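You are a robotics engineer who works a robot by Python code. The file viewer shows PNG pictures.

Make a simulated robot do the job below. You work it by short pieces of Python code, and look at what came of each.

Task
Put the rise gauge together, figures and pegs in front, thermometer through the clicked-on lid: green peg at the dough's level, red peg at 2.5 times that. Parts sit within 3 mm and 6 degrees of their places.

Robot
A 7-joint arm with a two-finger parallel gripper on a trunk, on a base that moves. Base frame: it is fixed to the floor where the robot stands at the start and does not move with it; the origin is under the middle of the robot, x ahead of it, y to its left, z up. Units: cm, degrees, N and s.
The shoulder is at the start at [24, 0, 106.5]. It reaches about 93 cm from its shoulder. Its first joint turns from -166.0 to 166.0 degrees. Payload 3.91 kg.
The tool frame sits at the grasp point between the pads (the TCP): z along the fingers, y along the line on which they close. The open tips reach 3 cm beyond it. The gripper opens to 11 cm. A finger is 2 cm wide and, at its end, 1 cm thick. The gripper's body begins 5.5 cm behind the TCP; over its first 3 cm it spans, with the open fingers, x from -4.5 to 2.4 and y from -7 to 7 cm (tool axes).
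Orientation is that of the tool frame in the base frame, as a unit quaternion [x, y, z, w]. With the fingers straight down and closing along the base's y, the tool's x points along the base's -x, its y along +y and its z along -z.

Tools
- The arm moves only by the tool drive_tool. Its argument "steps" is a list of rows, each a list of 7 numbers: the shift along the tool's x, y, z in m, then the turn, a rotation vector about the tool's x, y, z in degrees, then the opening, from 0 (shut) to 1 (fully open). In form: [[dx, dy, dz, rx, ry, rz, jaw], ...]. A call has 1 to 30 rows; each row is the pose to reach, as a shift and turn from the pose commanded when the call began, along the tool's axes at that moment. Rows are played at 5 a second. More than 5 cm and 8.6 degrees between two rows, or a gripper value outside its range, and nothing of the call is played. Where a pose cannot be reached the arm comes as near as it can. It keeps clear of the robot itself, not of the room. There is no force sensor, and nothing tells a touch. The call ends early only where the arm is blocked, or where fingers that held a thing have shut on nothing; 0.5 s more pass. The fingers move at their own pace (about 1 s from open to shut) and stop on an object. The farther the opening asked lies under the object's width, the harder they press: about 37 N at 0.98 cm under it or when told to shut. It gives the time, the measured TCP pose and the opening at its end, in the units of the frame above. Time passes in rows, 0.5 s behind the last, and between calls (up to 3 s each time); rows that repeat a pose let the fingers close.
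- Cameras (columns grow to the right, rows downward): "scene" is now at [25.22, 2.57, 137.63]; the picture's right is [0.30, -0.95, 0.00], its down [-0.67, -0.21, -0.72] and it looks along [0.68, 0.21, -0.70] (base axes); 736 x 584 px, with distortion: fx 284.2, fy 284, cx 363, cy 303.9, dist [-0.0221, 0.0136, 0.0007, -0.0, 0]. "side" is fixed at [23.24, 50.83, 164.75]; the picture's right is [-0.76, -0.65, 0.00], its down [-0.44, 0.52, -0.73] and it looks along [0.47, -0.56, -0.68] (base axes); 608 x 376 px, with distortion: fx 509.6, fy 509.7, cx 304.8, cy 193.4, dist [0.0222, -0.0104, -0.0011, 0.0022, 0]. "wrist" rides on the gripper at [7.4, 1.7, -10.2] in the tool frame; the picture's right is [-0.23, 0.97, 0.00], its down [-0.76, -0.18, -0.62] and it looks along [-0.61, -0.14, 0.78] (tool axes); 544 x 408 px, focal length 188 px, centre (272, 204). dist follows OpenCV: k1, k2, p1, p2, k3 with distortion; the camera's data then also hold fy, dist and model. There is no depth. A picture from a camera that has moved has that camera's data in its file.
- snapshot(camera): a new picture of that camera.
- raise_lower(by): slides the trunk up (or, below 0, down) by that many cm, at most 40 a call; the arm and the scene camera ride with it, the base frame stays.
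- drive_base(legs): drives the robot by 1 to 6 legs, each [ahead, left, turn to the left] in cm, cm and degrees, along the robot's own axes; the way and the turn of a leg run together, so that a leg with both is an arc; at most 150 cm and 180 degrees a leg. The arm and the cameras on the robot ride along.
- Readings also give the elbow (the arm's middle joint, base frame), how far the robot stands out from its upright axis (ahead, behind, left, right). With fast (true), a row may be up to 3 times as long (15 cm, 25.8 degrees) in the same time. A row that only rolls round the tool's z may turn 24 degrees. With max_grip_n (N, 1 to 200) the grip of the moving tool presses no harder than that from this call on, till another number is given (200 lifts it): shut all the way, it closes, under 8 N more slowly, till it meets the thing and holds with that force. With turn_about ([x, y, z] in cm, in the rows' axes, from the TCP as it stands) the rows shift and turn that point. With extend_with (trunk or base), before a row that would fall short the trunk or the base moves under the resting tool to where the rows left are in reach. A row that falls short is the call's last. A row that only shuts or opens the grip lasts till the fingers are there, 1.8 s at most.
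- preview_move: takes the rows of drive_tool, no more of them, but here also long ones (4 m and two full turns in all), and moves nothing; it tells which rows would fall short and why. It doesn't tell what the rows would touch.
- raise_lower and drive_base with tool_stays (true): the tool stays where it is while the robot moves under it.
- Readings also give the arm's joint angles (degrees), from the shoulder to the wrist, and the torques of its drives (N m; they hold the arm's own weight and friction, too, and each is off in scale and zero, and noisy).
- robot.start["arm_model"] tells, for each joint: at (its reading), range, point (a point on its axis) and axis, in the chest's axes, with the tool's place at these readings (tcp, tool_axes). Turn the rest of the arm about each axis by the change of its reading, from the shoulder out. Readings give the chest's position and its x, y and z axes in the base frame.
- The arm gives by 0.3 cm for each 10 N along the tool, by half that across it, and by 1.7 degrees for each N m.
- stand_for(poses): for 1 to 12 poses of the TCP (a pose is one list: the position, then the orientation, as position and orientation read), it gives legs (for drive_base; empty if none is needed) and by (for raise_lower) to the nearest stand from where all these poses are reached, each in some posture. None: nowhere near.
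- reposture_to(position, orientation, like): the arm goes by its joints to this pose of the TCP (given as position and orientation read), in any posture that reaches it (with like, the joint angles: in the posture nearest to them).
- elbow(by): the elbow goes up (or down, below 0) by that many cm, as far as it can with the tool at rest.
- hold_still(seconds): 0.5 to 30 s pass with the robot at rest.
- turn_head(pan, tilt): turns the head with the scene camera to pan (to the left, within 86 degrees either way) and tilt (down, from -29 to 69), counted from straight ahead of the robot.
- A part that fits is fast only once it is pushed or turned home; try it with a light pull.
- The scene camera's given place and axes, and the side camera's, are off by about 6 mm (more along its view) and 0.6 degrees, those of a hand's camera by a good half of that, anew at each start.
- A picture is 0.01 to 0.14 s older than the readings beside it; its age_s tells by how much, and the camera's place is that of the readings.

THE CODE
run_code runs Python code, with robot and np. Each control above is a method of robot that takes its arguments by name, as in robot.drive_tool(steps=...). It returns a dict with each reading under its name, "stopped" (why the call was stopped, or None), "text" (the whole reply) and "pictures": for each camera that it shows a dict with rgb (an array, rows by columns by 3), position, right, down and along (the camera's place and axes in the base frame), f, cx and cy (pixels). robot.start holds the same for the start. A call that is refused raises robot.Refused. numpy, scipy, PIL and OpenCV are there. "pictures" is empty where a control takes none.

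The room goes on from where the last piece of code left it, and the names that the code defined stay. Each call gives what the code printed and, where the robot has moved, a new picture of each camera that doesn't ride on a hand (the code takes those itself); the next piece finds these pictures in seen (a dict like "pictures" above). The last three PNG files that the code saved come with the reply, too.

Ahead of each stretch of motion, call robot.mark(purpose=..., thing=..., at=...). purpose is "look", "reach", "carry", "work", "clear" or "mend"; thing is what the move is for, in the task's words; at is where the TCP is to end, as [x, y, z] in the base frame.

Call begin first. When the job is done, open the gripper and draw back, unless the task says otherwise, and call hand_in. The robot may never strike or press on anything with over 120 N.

Request:
begin()

```text
The code runs in /workdir/runs/start0.
time_s: 0.0
position: [41.74, -37.69, 113.02]
orientation: [0.001, 1.0, 0.0, 0.0]
opening: 10.99
joint angles: [7.1, 110.5, 63.7, 104.7, 62.1, 108.2, 58.8]
joint torques: [0.02, 12.39, -7.75, -2.31, -0.07, 0.07, 0.04]
elbow: [56.61, -7.03, 120.82]
trunk travel left (down, up): [-58.0, 10.2]
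robot x, y, heading: [-0.03, -0.12, 0.1]
stands out: [63.9, 34.0, 34.0, 44.7]
chest position: [13.92, -0.07, 106.57]
chest axes: [[1.0, 0.0, 0.0], [0.0, 1.0, 0.0], [0.0, 0.0, 1.0]]
head pan, tilt: [17.4, 44.3]
at 0 s; pictures: scene, side
```

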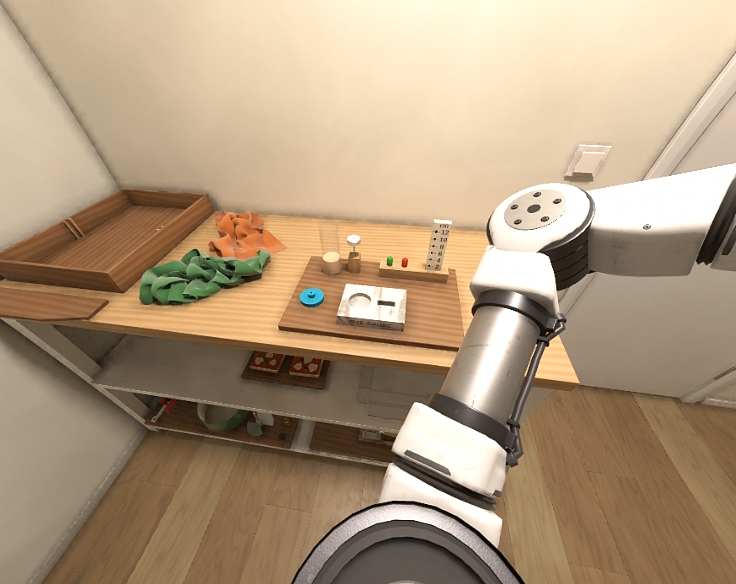

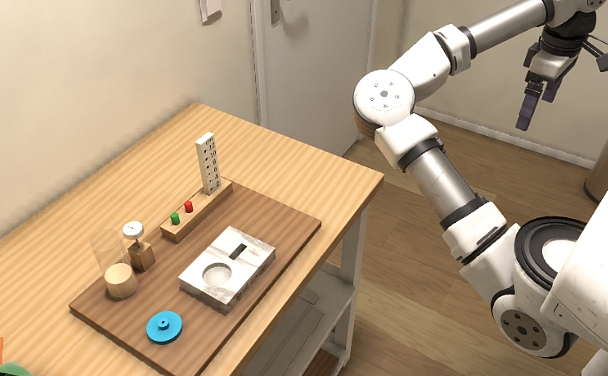

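```python
import cv2, json
from PIL import Image
S=robot.start
print({k:v for k,v in S.items() if k not in('pictures',)})
for c,p in S['pictures'].items():
    print(c,{k:v for k,v in p.items() if k!='rgb'})
def crop(p,x0,y0,x1,y1,s,name,interp=cv2.INTER_CUBIC):
    im=p['rgb'][y0:y1,x0:x1]
    im=cv2.resize(np.ascontiguousarray(im),None,fx=s,fy=s,interpolation=interp)
    Image.fromarray(im).save(name)
crop(S['pictures']['scene'],270,205,480,355,6,'a.png')
crop(S['pictures']['side'],60,120,330,376,4,'b.png')
```

```text
{'stopped': None, 'text': 'time_s: 0.0\nposition: [41.74, -37.69, 113.02]\norientation: [0.001, 1.0, 0.0, 0.0]\nopening: 10.99\njoint angles: [7.1, 110.5, 63.7, 104.7, 62.1, 108.2, 58.8]\njoint torques: [0.02, 12.39, -7.75, -2.31, -0.07, 0.07, 0.04]\nelbow: [56.61, -7.03, 120.82]\ntrunk travel left (down, up): [-58.0, 10.2]\nrobot x, y, heading: [-0.03, -0.12, 0.1]\nstands out: [63.9, 34.0, 34.0, 44.7]\nchest position: [13.92, -0.07, 106.57]\nchest axes: [[1.0, 0.0, 0.0], [0.0, 1.0, 0.0], [0.0, 0.0, 1.0]]\nhead pan, tilt: [17.4, 44.3]', 'time_s': 0.0, 'position': [41.74, -37.69, 113.02], 'orientation': [0.001, 1.0, 0.0, 0.0], 'opening': 10.99, 'joint angles': [7.1, 110.5, 63.7, 104.7, 62.1, 108.2, 58.8], 'joint torques': [0.02, 12.39, -7.75, -2.31, -0.07, 0.07, 0.04], 'elbow': [56.61, -7.03, 120.82], 'trunk travel left (down, up)': [-58.0, 10.2], 'robot x, y, heading': [-0.03, -0.12, 0.1], 'stands out': [63.9, 34.0, 34.0, 44.7], 'chest position': [13.92, -0.07, 106.57], 'chest axes': [[1.0, 0.0, 0.0], [0.0, 1.0, 0.0], [0.0, 0.0, 1.0]], 'head pan, tilt': [17.4, 44.3], 'arm_model': {'at': [7.12, 110.52, 63.66, 104.66, 62.1, 108.24, 58.83], 'range': [[-164.0, 164.0], [-66.0, 124.0], [-147.0, 147.0], [2.0, 147.0], [-164.0, 164.0], [-115.0, 115.0], [-172.0,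 172.0]], 'point': [[10.0, 0.0, 10.0], [10.0, 0.0, 0.0], [20.04, -1.25, 3.78], [42.52, -7.25, 14.08], [39.79, -17.78, 19.26], [27.75, -37.66, 26.93], [27.74, -37.67, 19.93]], 'axis': [[0.0, 0.0, -1.0], [-0.1239, -0.9923, 0.0], [0.9294, -0.1161, 0.3505], [0.2566, -0.4792, -0.8393], [-0.4919, -0.8123, 0.3134], [0.8554, -0.518, -0.0002], [-0.0004, -0.0003, -1.0]], 'slides': [False, False, False, False, False, False, False], 'tcp': [27.74, -37.67, 6.43], 'tool_axes': [[-1.0, 0.0006, 0.0004], [0.0006, 1.0, -0.0003], [-0.0004, -0.0003, -1.0]]}}
scene {'position': array([ 25.22,   2.57, 137.63]), 'right': array([ 0.2987, -0.9543,  0.    ]), 'down': array([-0.6664, -0.2086, -0.7158]), 'along': array([ 0.6831,  0.2138, -0.6983]), 'f': 284.2, 'cx': 363.0, 'cy': 303.9, 'fy': 284.0, 'dist': array([-0.0221,  0.0136,  0.0007, -0.    ,  0.    ]), 'model': 'radial', 'age_s': 0.042}
wrist {'position': array([ 34.31, -35.83, 123.2 ]), 'right': array([ 0.2275,  0.9737, -0.0019]), 'down': array([ 0.7613, -0.1767,  0.6238]), 'along': array([ 0.6072, -0.1434, -0.7816]), 'f': 188.3, 'cx': 272.0, 'cy': 204.0, 'age_s': 0.037}
side {'position': array([ 23.24,  50.83, 164.75]), 'right': array([-0.7624, -0.6471,  0.    ]), 'down': array([-0.4427,  0.5216, -0.7294]), 'along': array([ 0.472 , -0.5561, -0.6841]), 'f': 509.6, 'cx': 304.8, 'cy': 193.4, 'fy': 509.7, 'dist': array([ 0.0222, -0.0104, -0.0011,  0.0022,  0.    ]), 'model': 'radial', 'age_s': 0.017}
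at 0 s; pictures: a.png, b.png
```

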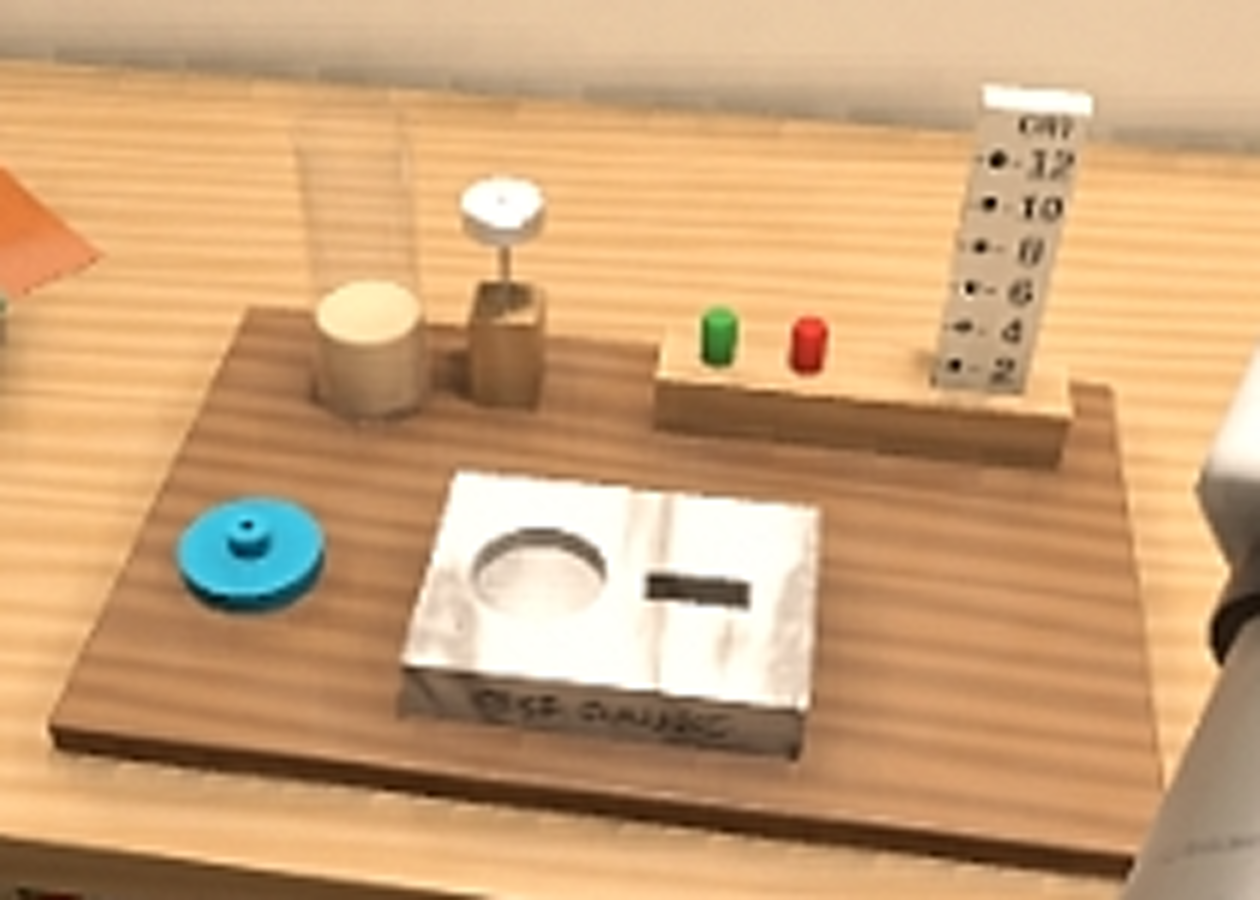

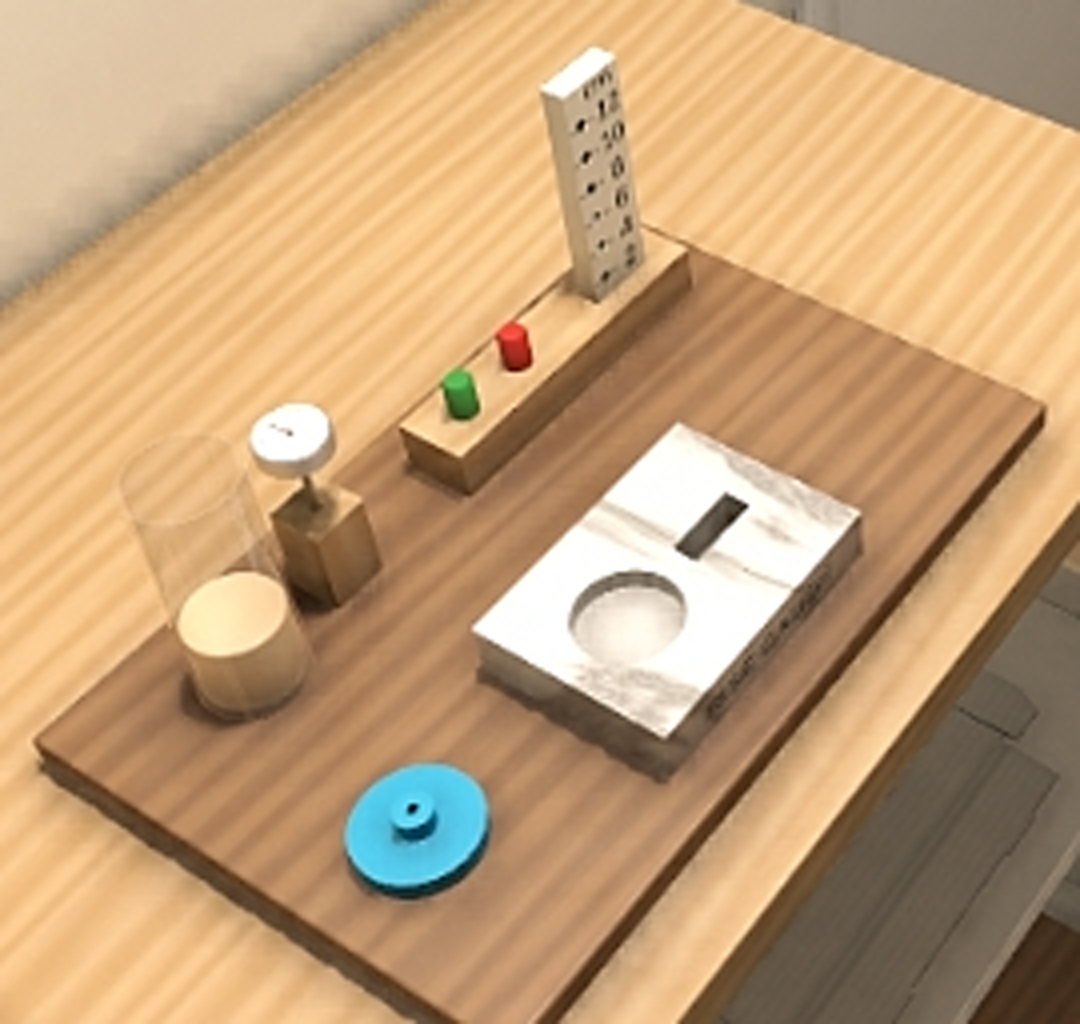

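```python
from scipy.spatial.transform import Rotation as Rot
from scipy.optimize import least_squares
np.set_printoptions(precision=2,suppress=True,linewidth=150)
def camR(p): return np.stack([p['right'],p['down'],p['along']],1)
def K(p): return np.array([[p['f'],0,p['cx']],[0,p.get('fy',p['f']),p['cy']],[0,0,1.]])
def dist(p): return np.array(p.get('dist',np.zeros(5)),float)
def ray(p,uv):
    n=cv2.undistortPoints(np.array(uv,float).reshape(1,1,2),K(p),dist(p)).ravel()
    d=camR(p)@np.array([n[0],n[1],1.]); return np.array(p['position'],float),d/np.linalg.norm(d)
def proj(p,X):
    X=np.atleast_2d(np.array(X,float)); Xc=(X-p['position'])@camR(p)
    uv,_=cv2.projectPoints(Xc.reshape(-1,1,3),np.zeros(3),np.zeros(3),K(p),dist(p)); return uv.reshape(-1,2)
def tri(obs):
    A=np.zeros((3,3));b=np.zeros(3)
    rs=[ray(p,uv) for p,uv in obs]
    for o,d in rs:
        M=np.eye(3)-np.outer(d,d);A+=M;b+=M@o
    X=np.linalg.solve(A,b)
    return X,[float(np.linalg.norm(np.cross(X-o,d))) for o,d in rs]
def onz(p,uv,z):
    o,d=ray(p,uv);return o+d*(z-o[2])/d[2]
def snap(c,n=1):
    ps=[robot.snapshot(camera=c)['pictures'][c] for i in range(n)]
    p=dict(ps[-1]); p['rgb']=np.clip(np.mean([q['rgb'].astype(float) for q in ps],0)+.5,0,255).astype(np.uint8); return p
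sc0=snap('scene',4); sd0=snap('side',4)
print(np.abs(sc0['rgb'].astype(int)-S['pictures']['scene']['rgb']).mean())
A=lambda x,y:(270+(x+.5)/6-.5,205+(y+.5)/6-.5)
B=lambda x,y:(60+(x+.5)/4-.5,120+(y+.5)/4-.5)
pts={'base FL':((403,661),(667,737)),'base FR':((808,706),(860,514)),'base BL':((457,473),(474,631)),'base BR':((820,508),(679,423)),
'lidhole':((247,525),(412,808)),'green top':((719,315),(458,378)),'red top':((810,325),(512,331)),'therm':((502,201),(291,430)),
'dough':((367,310),(232,613)),'h12':((997,160),(581,125)),'h10':((989,204),(587,156)),'h8':((980,246),(592,187)),'h6':((970,288),(597,215)),'h4':((962,327),(602,244)),'h2':((954,365),(606,275)),
'slot':((698,589),(712,526)),'well':((540,573),(628,619)),'boardBL':((248,308),(35,744)),'post TFL':((983,104),(560,101)),'post TFR':((1091,113),(613,57)),'rack FL':((655,375),(462,459)),'rack FR':((1071,417),(688,251)),'jartop':((350,125),(184,478))}
for k,(a,b) in pts.items():
    print(k,*tri([(sc0,A(*a)),(sd0,B(*b))]))
crop(sc0,300,210,470,290,8,'a.png')
crop(sd0,80,200,200,310,9,'b.png')
```

```text
0.645476598173516
base FL [65.67 21.2  91.61] [0.3847313217556995, 0.38473132175568175]
base FR [68.36  6.36 91.01] [0.27257295086897093, 0.2725729508689916]
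base BL [76.32 22.93 91.7 ] [0.3257048793984336, 0.325704879398411]
base BR [78.95  8.04 91.38] [0.2555789945182414, 0.25557899451824884]
lidhole [71.4  30.28 91.15] [0.42667459093524834, 0.42667459093524435]
green top [87.24 14.5  94.08] [0.2487338618305657, 0.2487338618305466]
red top [87.99 10.54 93.87] [0.23878970274663966, 0.2387897027466497]
therm [85.61 23.92 99.13] [0.3081484808648542, 0.3081484808648214]
dough [83.77 29.84 93.55] [0.33274708246775664, 0.3327470824677525]
h12 [ 88.46   4.02 102.82] [0.1495029399178942, 0.14950293991788635]
h10 [ 88.45   3.99 100.84] [0.16759930908838372, 0.16759930908838994]
h8 [88.44  4.01 98.86] [0.17622606480221106, 0.17622606480220024]
h6 [88.39  4.04 96.92] [0.2812826323252601, 0.28128263232524287]
h4 [88.37  4.04 94.95] [0.29825479225562707, 0.29825479225565565]
h2 [88.42  4.08 92.84] [0.2594616067245797, 0.259461606724552]
slot [72.85 11.66 91.39] [0.3219402268837496, 0.3219402268837475]
well [71.87 17.87 91.36] [0.2896823663660475, 0.2896823663660107]
boardBL [88.03 38.29 89.11] [0.32972039900103944, 0.3297203990010539]
post TFL [ 88.41   5.01 105.04] [0.04274774862155188, 0.042747748621577014]
post TFR [ 89.24   0.9  104.9 ] [0.04632484959670864, 0.046324849596670395]
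rack FL [84.79 16.72 91.97] [0.18513532028214585, 0.18513532028214366]
rack FR [88.11 -1.24 91.26] [0.10009981456054255, 0.10009981456055995]
jartop [ 83.36  29.74 102.81] [0.16153765717886318, 0.1615376571788914]
at 0 s; pictures: a.png, b.png
```

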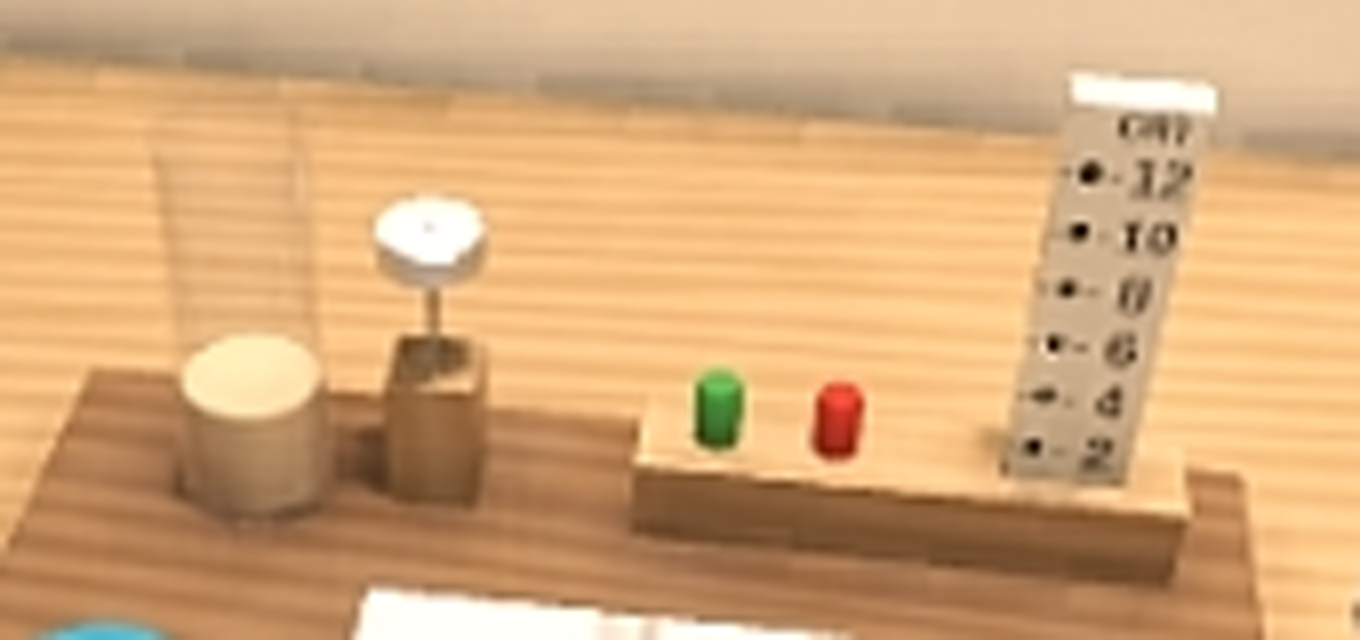

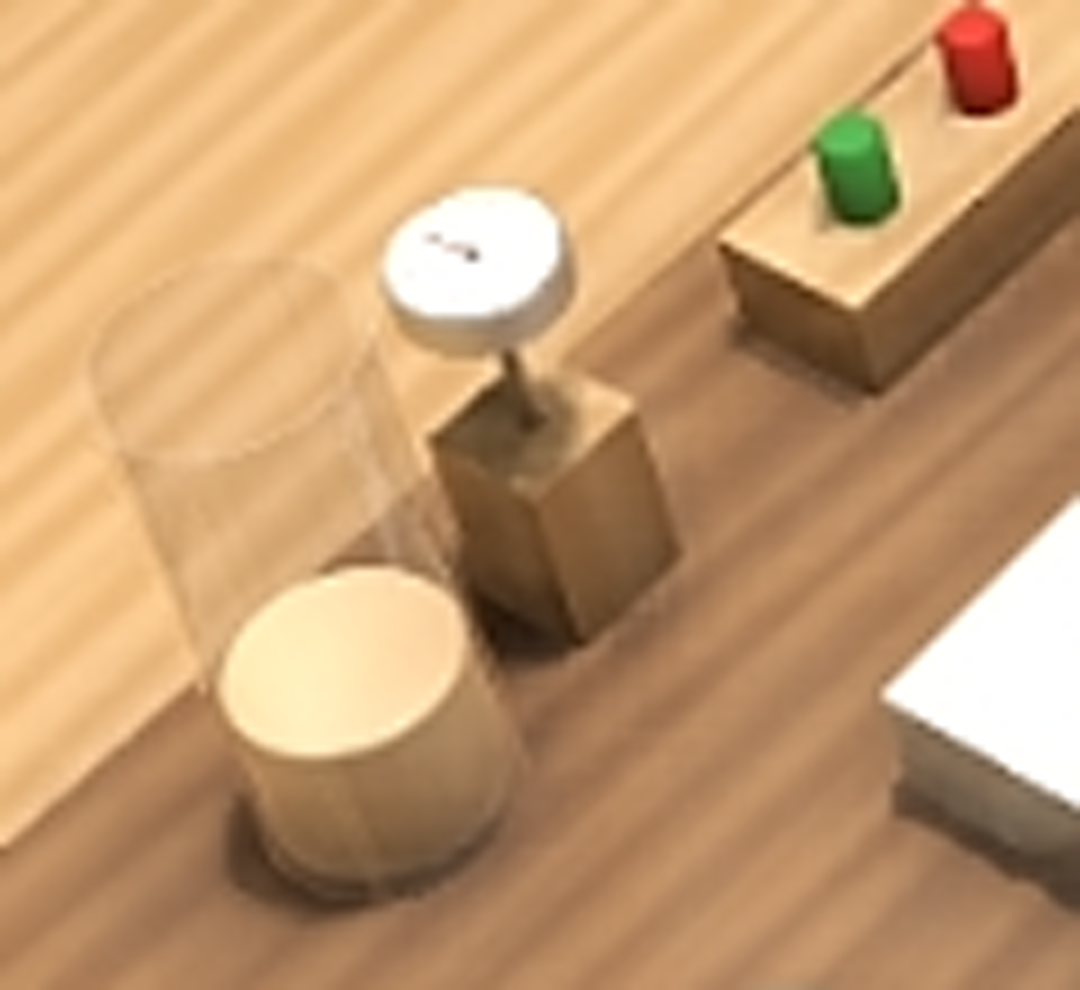

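```python
w0=snap('wrist',3)
crop(w0,0,0,544,408,2,'a.png')
Pc=np.array(S['position']); Rc=Rot.from_quat(S['orientation']); Jc=1.0
last=S
yaw=np.radians(10.2)
def axes(yaw): return np.array([np.cos(yaw),np.sin(yaw),0]),np.array([-np.sin(yaw),np.cos(yaw),0]),np.array([0,0,1.])
bx,by,bz=axes(yaw)
def Rxz(x,z):
    z=np.array(z,float);z/=np.linalg.norm(z);x=np.array(x,float);x=x-z*(x@z);x/=np.linalg.norm(x)
    return Rot.from_matrix(np.stack([x,np.cross(z,x),z],1))
Rd=Rxz(-by,-bz)
def row(P,R,j): return [*map(float,Rc.inv().apply(np.array(P)-Pc)/100),*map(float,(Rc.inv()*R).as_rotvec(degrees=True)),float(j)]
a=np.radians(25)
Rpg=Rxz(-by,-bz*np.cos(a)+by*np.sin(a)); Rpi=Rxz(bz,bx*np.cos(a)-bz*np.sin(a))
r=robot.preview_move(steps=[row([83.6,29.8,110],Rd,.7),row([83.6,29.8,101],Rd,.7),row([71.9,17.9,106],Rd,.7),row([89.5,3,109],Rd,.7),row([71.4,30.3,93],Rd,.7),row([85.6,23.9,112],Rd,.7),row([87.2,14,95],Rpg,.7),row([80,3,112],Rpg,.7),row([66,11,103],Rpi,.7),row([68.5,12,96],Rpi,.7)])
print(r['text'])
print(robot.snapshot(camera='wrist')['text'])
```

```text
would fall short: row 9, 10 (row 9: joint 2, 7 at its end (1 is at the shoulder); short by 6.9 cm and 96.0 degrees; another posture of the arm reaches the last pose; with extend_with the robot looks for a place from which the rows are in reach)
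taken
at 0 s; pictures: scene, side, a.png
```

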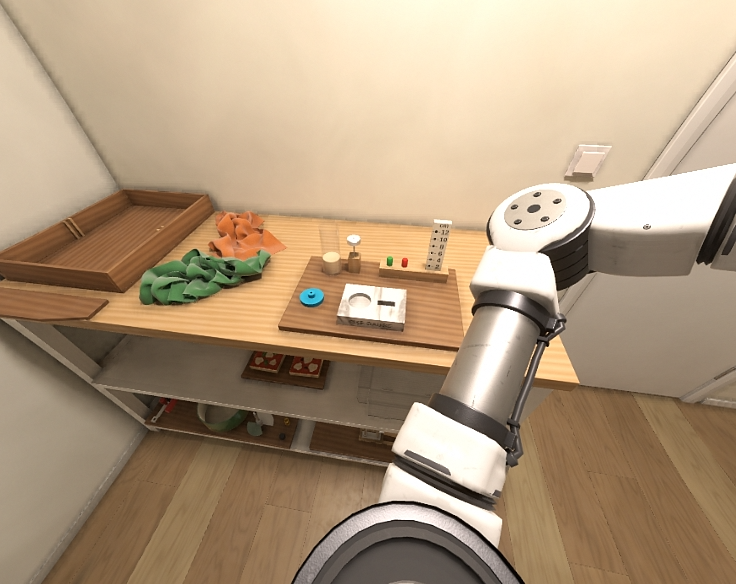

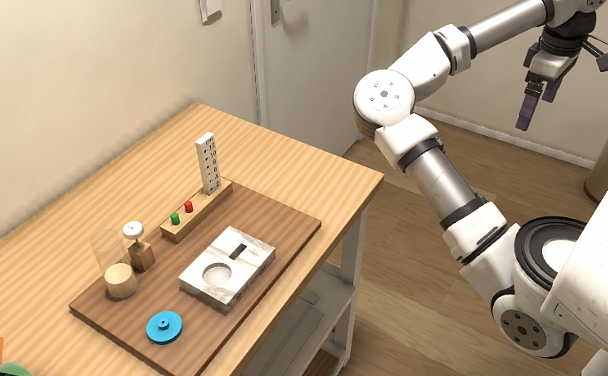

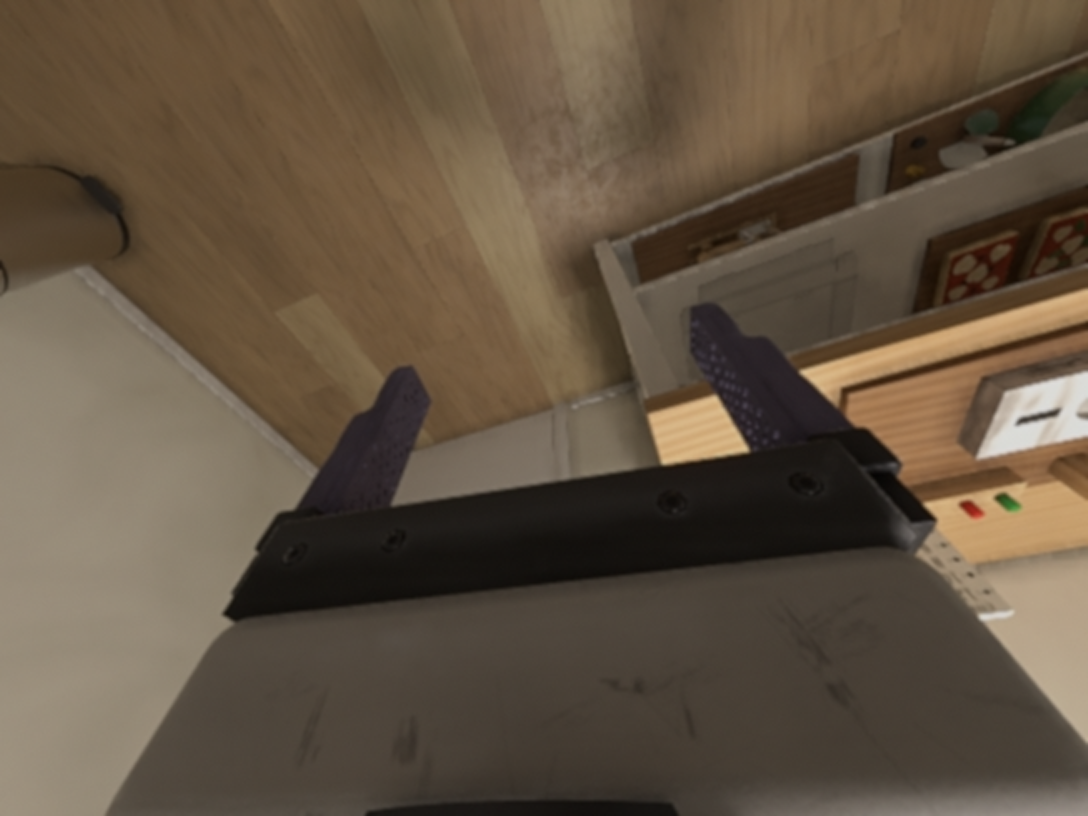

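```python
AM=S['arm_model']; q0=np.array(AM['at']); rng=np.array(AM['range']); AP=np.array(AM['point']); AX=np.array(AM['axis']); AX/=np.linalg.norm(AX,axis=1)[:,None]
chest=np.array(S['chest position'])
def fk(q,ch=None):
    ch=chest if ch is None else ch
    R=np.eye(3);t=np.zeros(3);pts=[]
    for i in range(7):
        pts.append(R@AP[i]+t+ch)
        Ri=Rot.from_rotvec(AX[i]*np.radians(q[i]-q0[i])).as_matrix(); ti=AP[i]-Ri@AP[i]
        t=R@ti+t;R=R@Ri
    return R@np.array(AM['tcp'])+t+ch,Rot.from_matrix(R@np.array(AM['tool_axes']).T),np.array(pts)
def ik(P,R,qs,ch=None,w=1e-3):
    def f(q):
        p,r,_=fk(q,ch);return np.r_[p-P,(r*R.inv()).as_rotvec(degrees=True)*.3,w*(q-qs)]
    s=least_squares(f,np.clip(qs,rng[:,0]+.1,rng[:,1]-.1),bounds=(rng[:,0],rng[:,1]),max_nfev=60);return s.x,np.linalg.norm(s.fun[:6])
q=q0.copy();Pp,Rp=Pc,Rc
from scipy.spatial.transform import Slerp
def follow(q,wps,ch=None,n=6,verbose=True):
    Pp,Rp,_=fk(q,ch)
    for P,R in wps:
        sl=Slerp([0,1],Rot.concatenate([Rp,R]))
        for t in np.linspace(0,1,n+1)[1:]:
            q,e=ik(Pp+(np.array(P)-Pp)*t,sl(t),q,ch)
        if verbose: print(np.array(P),q.round(0),round(e,2),'elbow',fk(q,ch)[2][3].round(0))
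        Pp,Rp=np.array(P,float),R
    return q
follow(q0,[([83.6,29.8,110],Rd),([71.9,17.9,106],Rd),([89.5,3,109],Rd),([87.2,14,95],Rpg)])
rs=np.random.RandomState(0)
for aa in (25,40):
  a=np.radians(aa);Rpi=Rxz(bz,bx*np.cos(a)-bz*np.sin(a))
  for i in range(14):
    q,e=ik(np.array([68.5,12,96]),Rpi,rs.uniform(rng[:,0],rng[:,1]))
    if e<.2: print(aa,q.round(0),fk(q)[2][3].round(0))
```

```text
[ 83.6  29.8 110. ] [-44. 107.  77.  34.  91. 111.  88.] 0.0 elbow [ 51.  21. 118.]
[ 71.9  17.9 106. ] [-67.  99.  69.  92.  80. 111.  51.] 0.0 elbow [ 41.  31. 113.]
[ 89.5   3.  109. ] [-25. 106.  78.  43.  87. 110.  60.] 0.0 elbow [ 57.  11. 117.]
[87.2 14.  95. ] [-36.  99.  93.  62. 101. 106.  57.] 0.0 elbow [ 55.  18. 112.]
25 [  55.   66.  -87.  146. -164.   89.   65.] [ 46. -25.  92.]
25 [  25.   18.  -46.  146.   -3.  -95. -164.] [37. -4. 73.]
25 [  39.   26.  -62.  146.    1.  -96. -156.] [39. -8. 75.]
25 [   3.   14.  -22.  146.   -6.  -95. -172.] [36.  1. 72.]
25 [  44.   30.  -67.  146.    3.  -95. -151.] [ 40. -11.  76.]
25 [  55.   74.  -89.  146. -162.   87.   74.] [ 47. -26.  97.]
25 [  10.   15.  -29.  146.   -5.  -95. -170.] [36. -0. 73.]
40 [  96.  -66. -105.  141.  138.   89.  -52.] [31. 33. 93.]
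40 [ -39.   26.   23.  141.  -14. -114.  172.] [39. 11. 76.]
40 [-45.  27.  29. 141. 164. 113. -11.] [39. 12. 76.]
40 [-132.  -66.  105.  141.   36.  -99. -119.] [ 49. -23.  93.]
40 [-83.  64.  74. 141. 139.  91. -51.] [31. 32. 92.]
40 [-89.  98.  88. 141. -49. -66. 105.] [ 28.  35. 112.]
40 [  21.   31.  -41.  141.    9. -115. -157.] [44. -5. 77.]
40 [  96.  -66. -105.  141.  -42.  -89.  128.] [31. 33. 93.]
40 [  31.   37.  -52.  141. -164.  113.   32.] [ 46. -10.  79.]
40 [-45.  27.  29. 141. 164. 113. -11.] [39. 12. 76.]
at 0 s; pictures: none, as the robot has not moved
```

```python
def view(p,x0,y0,x1,y1,s,name=None,lines=(),dots=(),gain=None,grid=0):
    im=np.ascontiguousarray(p['rgb'][y0:y1,x0:x1]).astype(np.float32)
    if gain: im=255*(im/255)**gain
    im=cv2.resize(im,None,fx=s,fy=s,interpolation=cv2.INTER_CUBIC); im=np.clip(im,0,255).astype(np.uint8)
    T=lambda uv:((np.array(uv,float)-[x0,y0]+.5)*s-.5)
    if grid:
        for x in range((x0//grid+1)*grid,x1,grid):
            X=int(round(T([x,0])[0]));cv2.line(im,(X,0),(X,8),(255,255,0),1);cv2.putText(im,str(x),(X-12,22),0,.4,(255,255,0),1)
        for y in range((y0//grid+1)*grid,y1,grid):
            Y=int(round(T([0,y])[1]));cv2.line(im,(0,Y),(8,Y),(255,255,0),1);cv2.putText(im,str(y),(10,Y+4),0,.4,(255,255,0),1)
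    for L,c in lines:
        uv=T(proj(p,L));cv2.polylines(im,[np.round(uv*16).astype(np.int32)],False,c,1,cv2.LINE_AA,4)
    for L,c in dots:
        for uv in T(proj(p,L)): cv2.circle(im,tuple(np.round(uv*16).astype(int).tolist()),32,c,-1,cv2.LINE_AA,4)
    if name: Image.fromarray(im).save(name)
    return im
def circ(c,r,n=48,ax=(0,0,1)):
    ax=np.array(ax,float);ax/=np.linalg.norm(ax);u=np.cross(ax,[0,1,0.]) if abs(ax[1])<.9 else np.cross(ax,[1,0,0.]);u/=np.linalg.norm(u);v=np.cross(ax,u)
    t=np.linspace(0,2*np.pi,n+1)[:,None];return np.array(c)+r*(np.cos(t)*u+np.sin(t)*v)
tw=lambda X:Pc+Rc.apply(X)
view(w0,130,130,430,280,4,'a.png',gain=.6,grid=20,lines=[(tw([[1,y,-3],[1,y,3],[-1,y,3],[-1,y,-3]]),(0,255,0)) for y in(-5.5,5.5)])
def plan(wps,v=4.0,w=7.0,ease=True,blend=2.0,nmin=2):
    """wps: (P,R,jaw) list; flowing path with rounded corners, eased at both ends"""
    Ps=[Pc]+[np.array(a[0],float) for a in wps];Rs=[Rc]+[a[1] for a in wps];Js=[Jc]+[a[2] for a in wps]
    vs=[a[3] if len(a)>3 else v for a in wps]
    d=np.array([max(np.linalg.norm(Ps[i+1]-Ps[i])/vs[i],np.degrees((Rs[i].inv()*Rs[i+1]).magnitude())/w,1e-3) for i in range(len(wps))])
    T=np.r_[0,np.cumsum(d)];sl=Slerp(T,Rot.concatenate(Rs));Ps=np.array(Ps)
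    n=max(int(np.ceil(T[-1]+(2 if ease else 0))),nmin)
    sp=np.ones(n)
    if ease: sp=np.minimum(1,np.minimum(np.arange(1,n+1),np.arange(n,0,-1))/3)
    while T[-1]/sp.sum()*sp.max()>1.15:
        n+=1;sp=np.minimum(1,np.minimum(np.arange(1,n+1),np.arange(n,0,-1))/3)
    ts=np.minimum(np.cumsum(sp)/sp.sum()*T[-1],T[-1])
    f=lambda t:np.array([np.interp(t,T,Ps[:,k]) for k in range(3)])
    out=[]
    for t in ts:
        h=min(blend/2,t,T[-1]-t)
        out.append((np.mean([f(t+u*h) for u in np.linspace(-1,1,7)],0),sl(t),float(np.interp(t,T,Js))))
    return out
def play(poses,quiet=False,**kw):
    global Pc,Rc,Jc,last
    for i in range(0,len(poses),30):
        ch=poses[i:i+30]
        r=robot.drive_tool(steps=[row(*a) for a in ch],**kw)
        Pc,Rc,Jc=np.array(ch[-1][0],float),ch[-1][1],ch[-1][2];last=r
        e=np.array(r['position'])-Pc;er=(Rot.from_quat(r['orientation'])*Rc.inv()).as_rotvec(degrees=True)
        print('t',r['time_s'],'cmd',Pc,'err',e,'rot',er,'open',r['opening'],'stop',r['stopped'])
        if not quiet: print('   q',r['joint angles'],'tau',r['joint torques'],'chest',r['chest position'])
        if r['stopped']: print(r['text']);raise RuntimeError('stopped')
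    return r
def go(wps,quiet=False,grip=None,**kw):
    return play(plan(wps,**kw),quiet=quiet,**({'max_grip_n':grip} if grip else {}))
W={}
def shot(name,n=4):
    p=snap('wrist',n);p['Pc']=Pc.copy();p['Rc']=Rc;p['Pm']=np.array(last['position']);p['Rm']=Rot.from_quat(last['orientation']);p['r']={k:v for k,v in last.items() if k!='pictures'};W[name]=p;return p
shot('w0')
r=robot.preview_move(steps=[row([83.6,29.8,110],Rd,.7),row([85.6,23.9,102],Rd,.7),row([85.6,23.9,110],Rd,.7),row([80,21,118],Rd,.7),row([71.9,17.9,119],Rd,.7)])
print(r['text'])
print([onz(sc0,uv,87.3) for uv in [(300,218),(470,231),(580,385),(250,350)]])
```

```text
every row is in reach
[array([110.91,  53.77,  87.3 ]), array([120.07,  -6.57,  87.3 ]), array([ 65.39, -29.77,  87.3 ]), array([53.35, 37.2 , 87.3 ])]
at 0 s; pictures: scene, side, a.png
```

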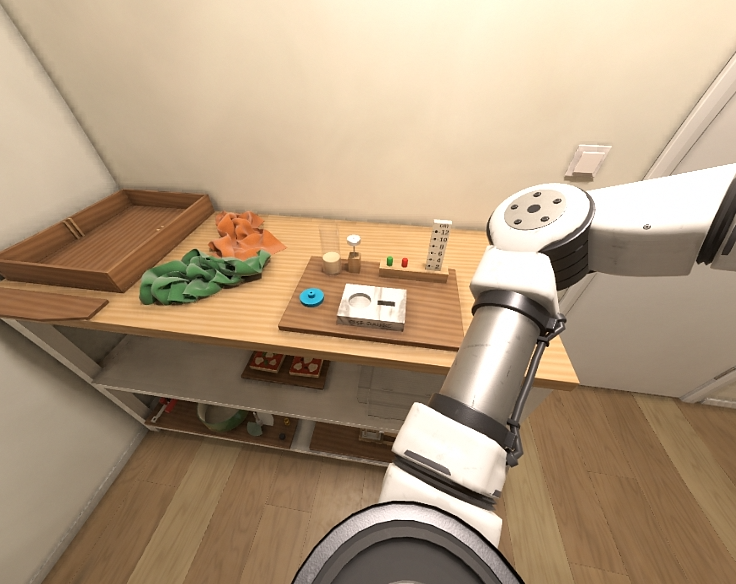

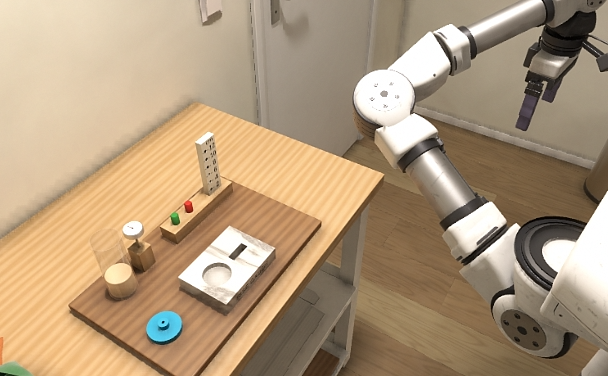

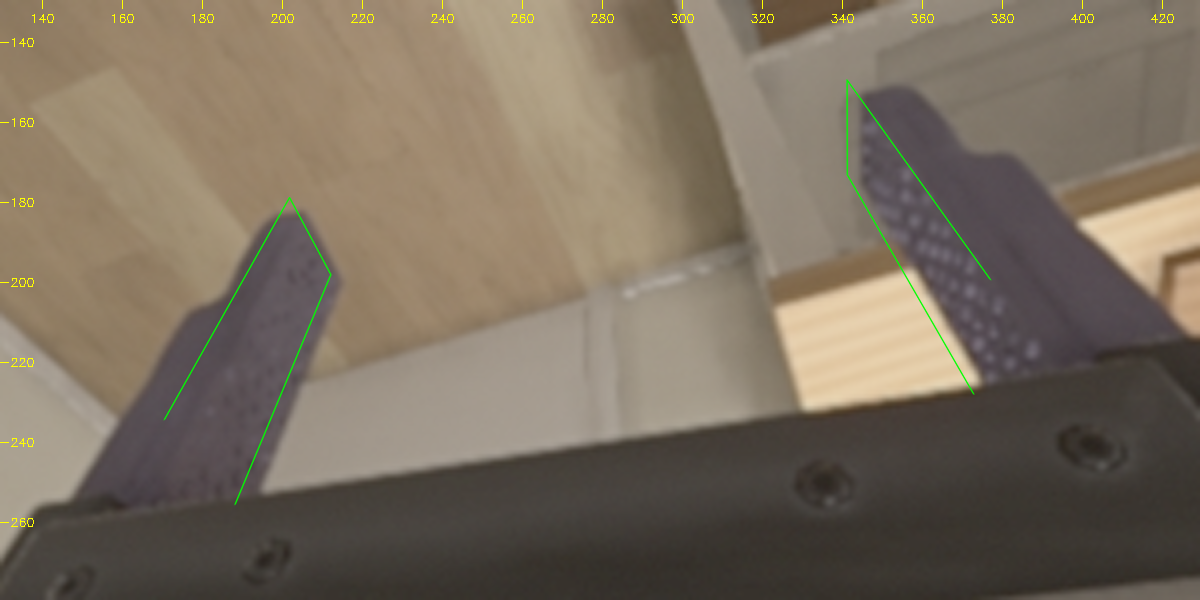

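```python
robot.mark(purpose='reach',thing='jar with the dough',at=[83.6,29.8,101])
R1=Rot.from_euler('z',68,degrees=True)*Rc
go([([70,8,108],R1,.85)])
p=shot('w1');view(p,0,0,544,408,2,'a.png');
```

```text
t 3.8 cmd [ 70.   8. 108.] err [-0.23  0.2  -0.14] rot [-0.19 -0.13 -0.06] open 9.4 stop None
   q [-63.5, 106.7, 71.0, 100.6, 69.4, 104.6, 69.5] tau [-0.08, 14.22, -8.58, -1.3, 0.0, -0.02, 0.04] chest [13.92, -0.08, 106.61]
at 4 s; pictures: scene, side, a.png
```

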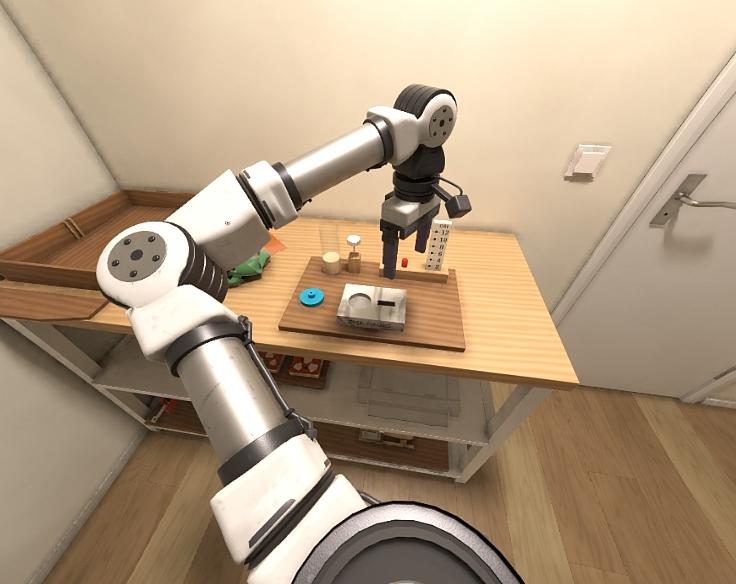

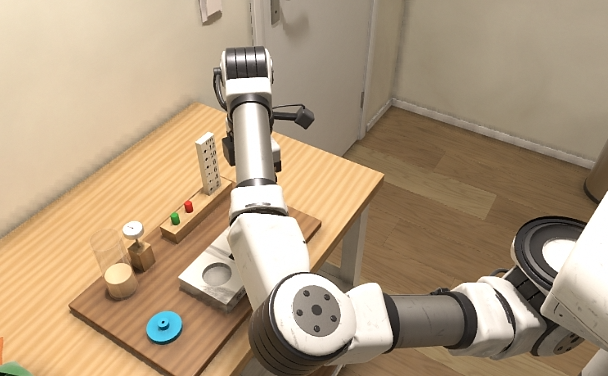

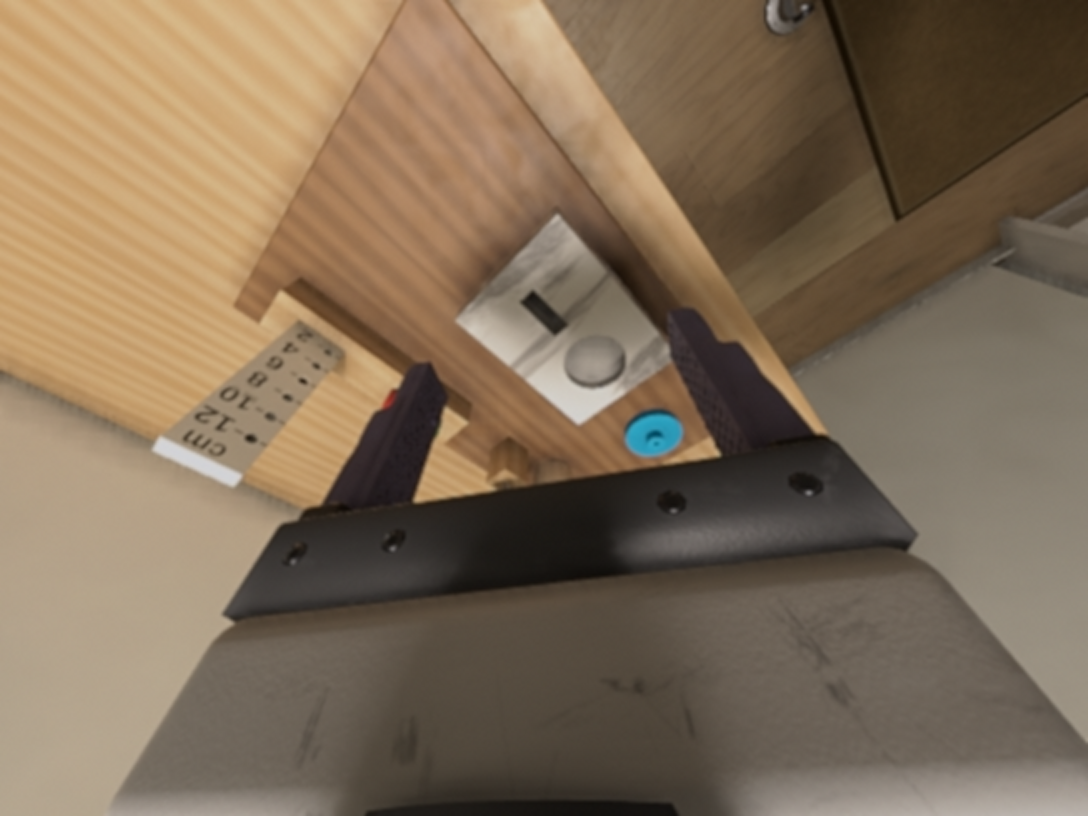

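```python
sc1,sd1=seen['scene'],seen['side']
go([([82.6,28.2,107.5],Rd,.7)])
p=shot('w2');view(p,0,0,544,408,2,'a.png');
for k,p in W.items():
    print(k,p['Rm'].inv().apply(p['position']-p['Pm']),(p['Rm'].inv().as_matrix()@camR(p)).T.round(4).tolist())
```

```text
t 6.0 cmd [ 82.6  28.2 107.5] err [-0.13  0.08 -0.07] rot [-0.   -0.   -0.06] open 7.7 stop None
   q [-51.8, 107.0, 83.2, 49.5, 81.0, 106.0, 79.8] tau [0.48, 19.73, -6.72, -0.12, -0.15, 0.0, 0.08] chest [13.92, -0.08, 106.61]
w0 [  7.43   1.85 -10.18] [[-0.2256, 0.9742, 0.0019], [-0.7617, -0.1752, -0.6238], [-0.6075, -0.1422, 0.7816]]
w1 [  7.51   1.69 -10.12] [[-0.2262, 0.9741, -0.0007], [-0.7613, -0.1772, -0.6237], [-0.6077, -0.1405, 0.7816]]
w2 [  7.35   1.67 -10.22] [[-0.2279, 0.9737, -0.0001], [-0.7626, -0.1785, -0.6218], [-0.6054, -0.1418, 0.7831]]
at 6 s; pictures: scene, side, a.png
```

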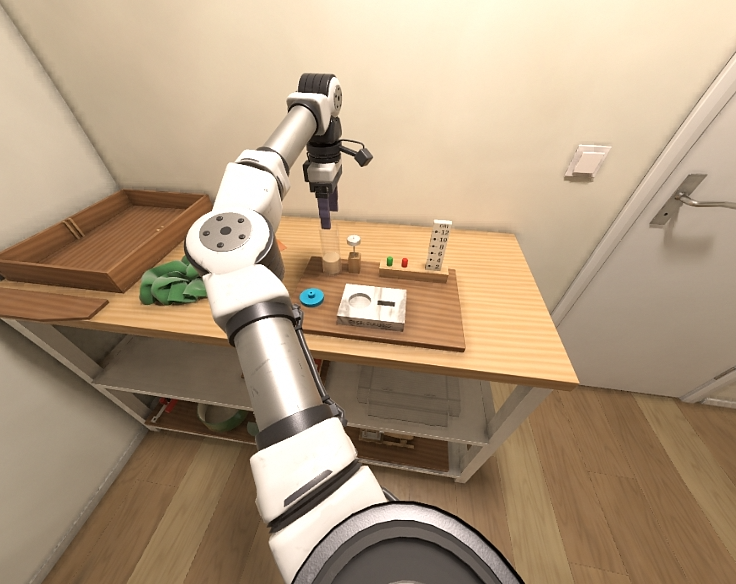

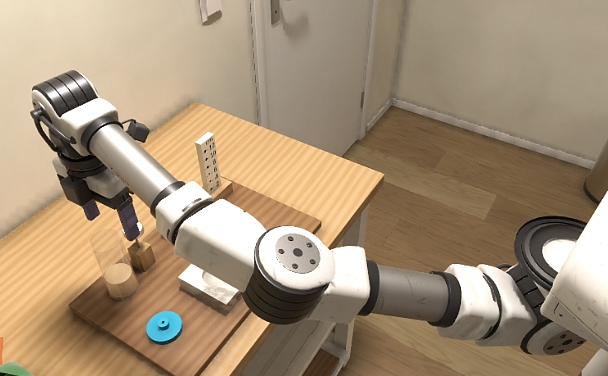

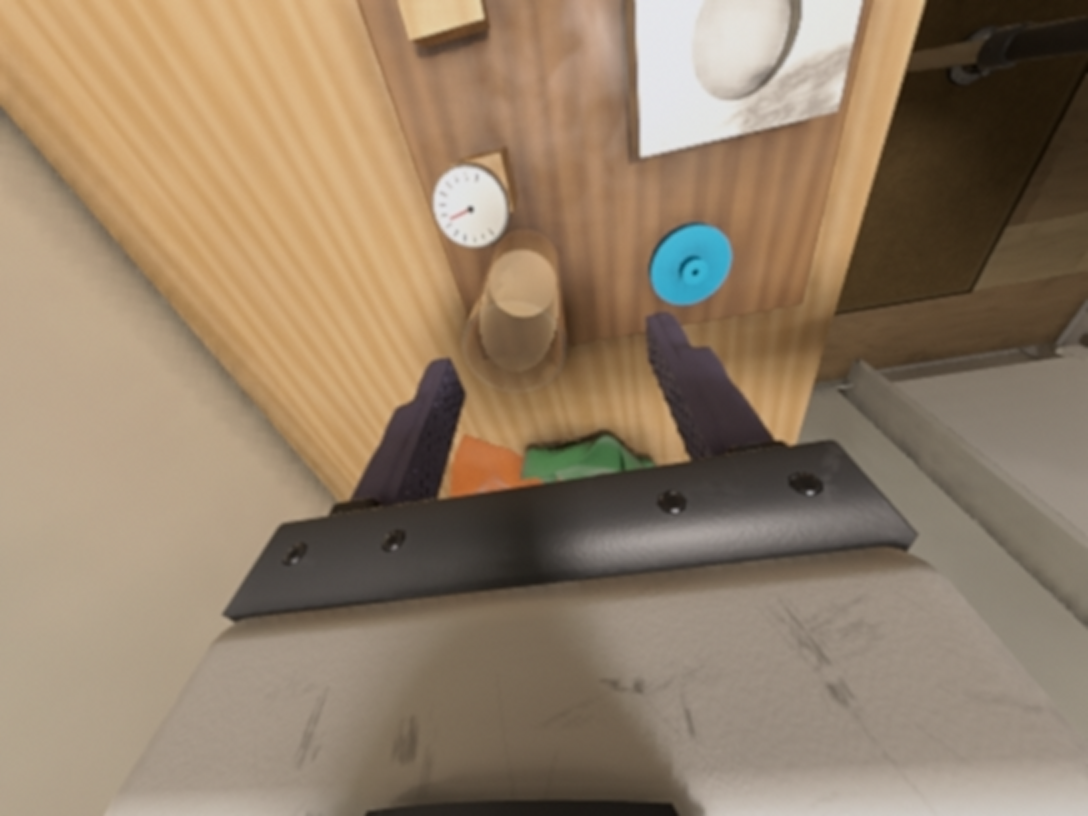

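```python
sc2,sd2=seen['scene'],seen['side']
view(W['w1'],60,90,370,260,5,'a.png',grid=20);
view(W['w2'],180,0,440,210,5,'b.png',grid=20);
```

```text
at 6 s; pictures: a.png, b.png
```

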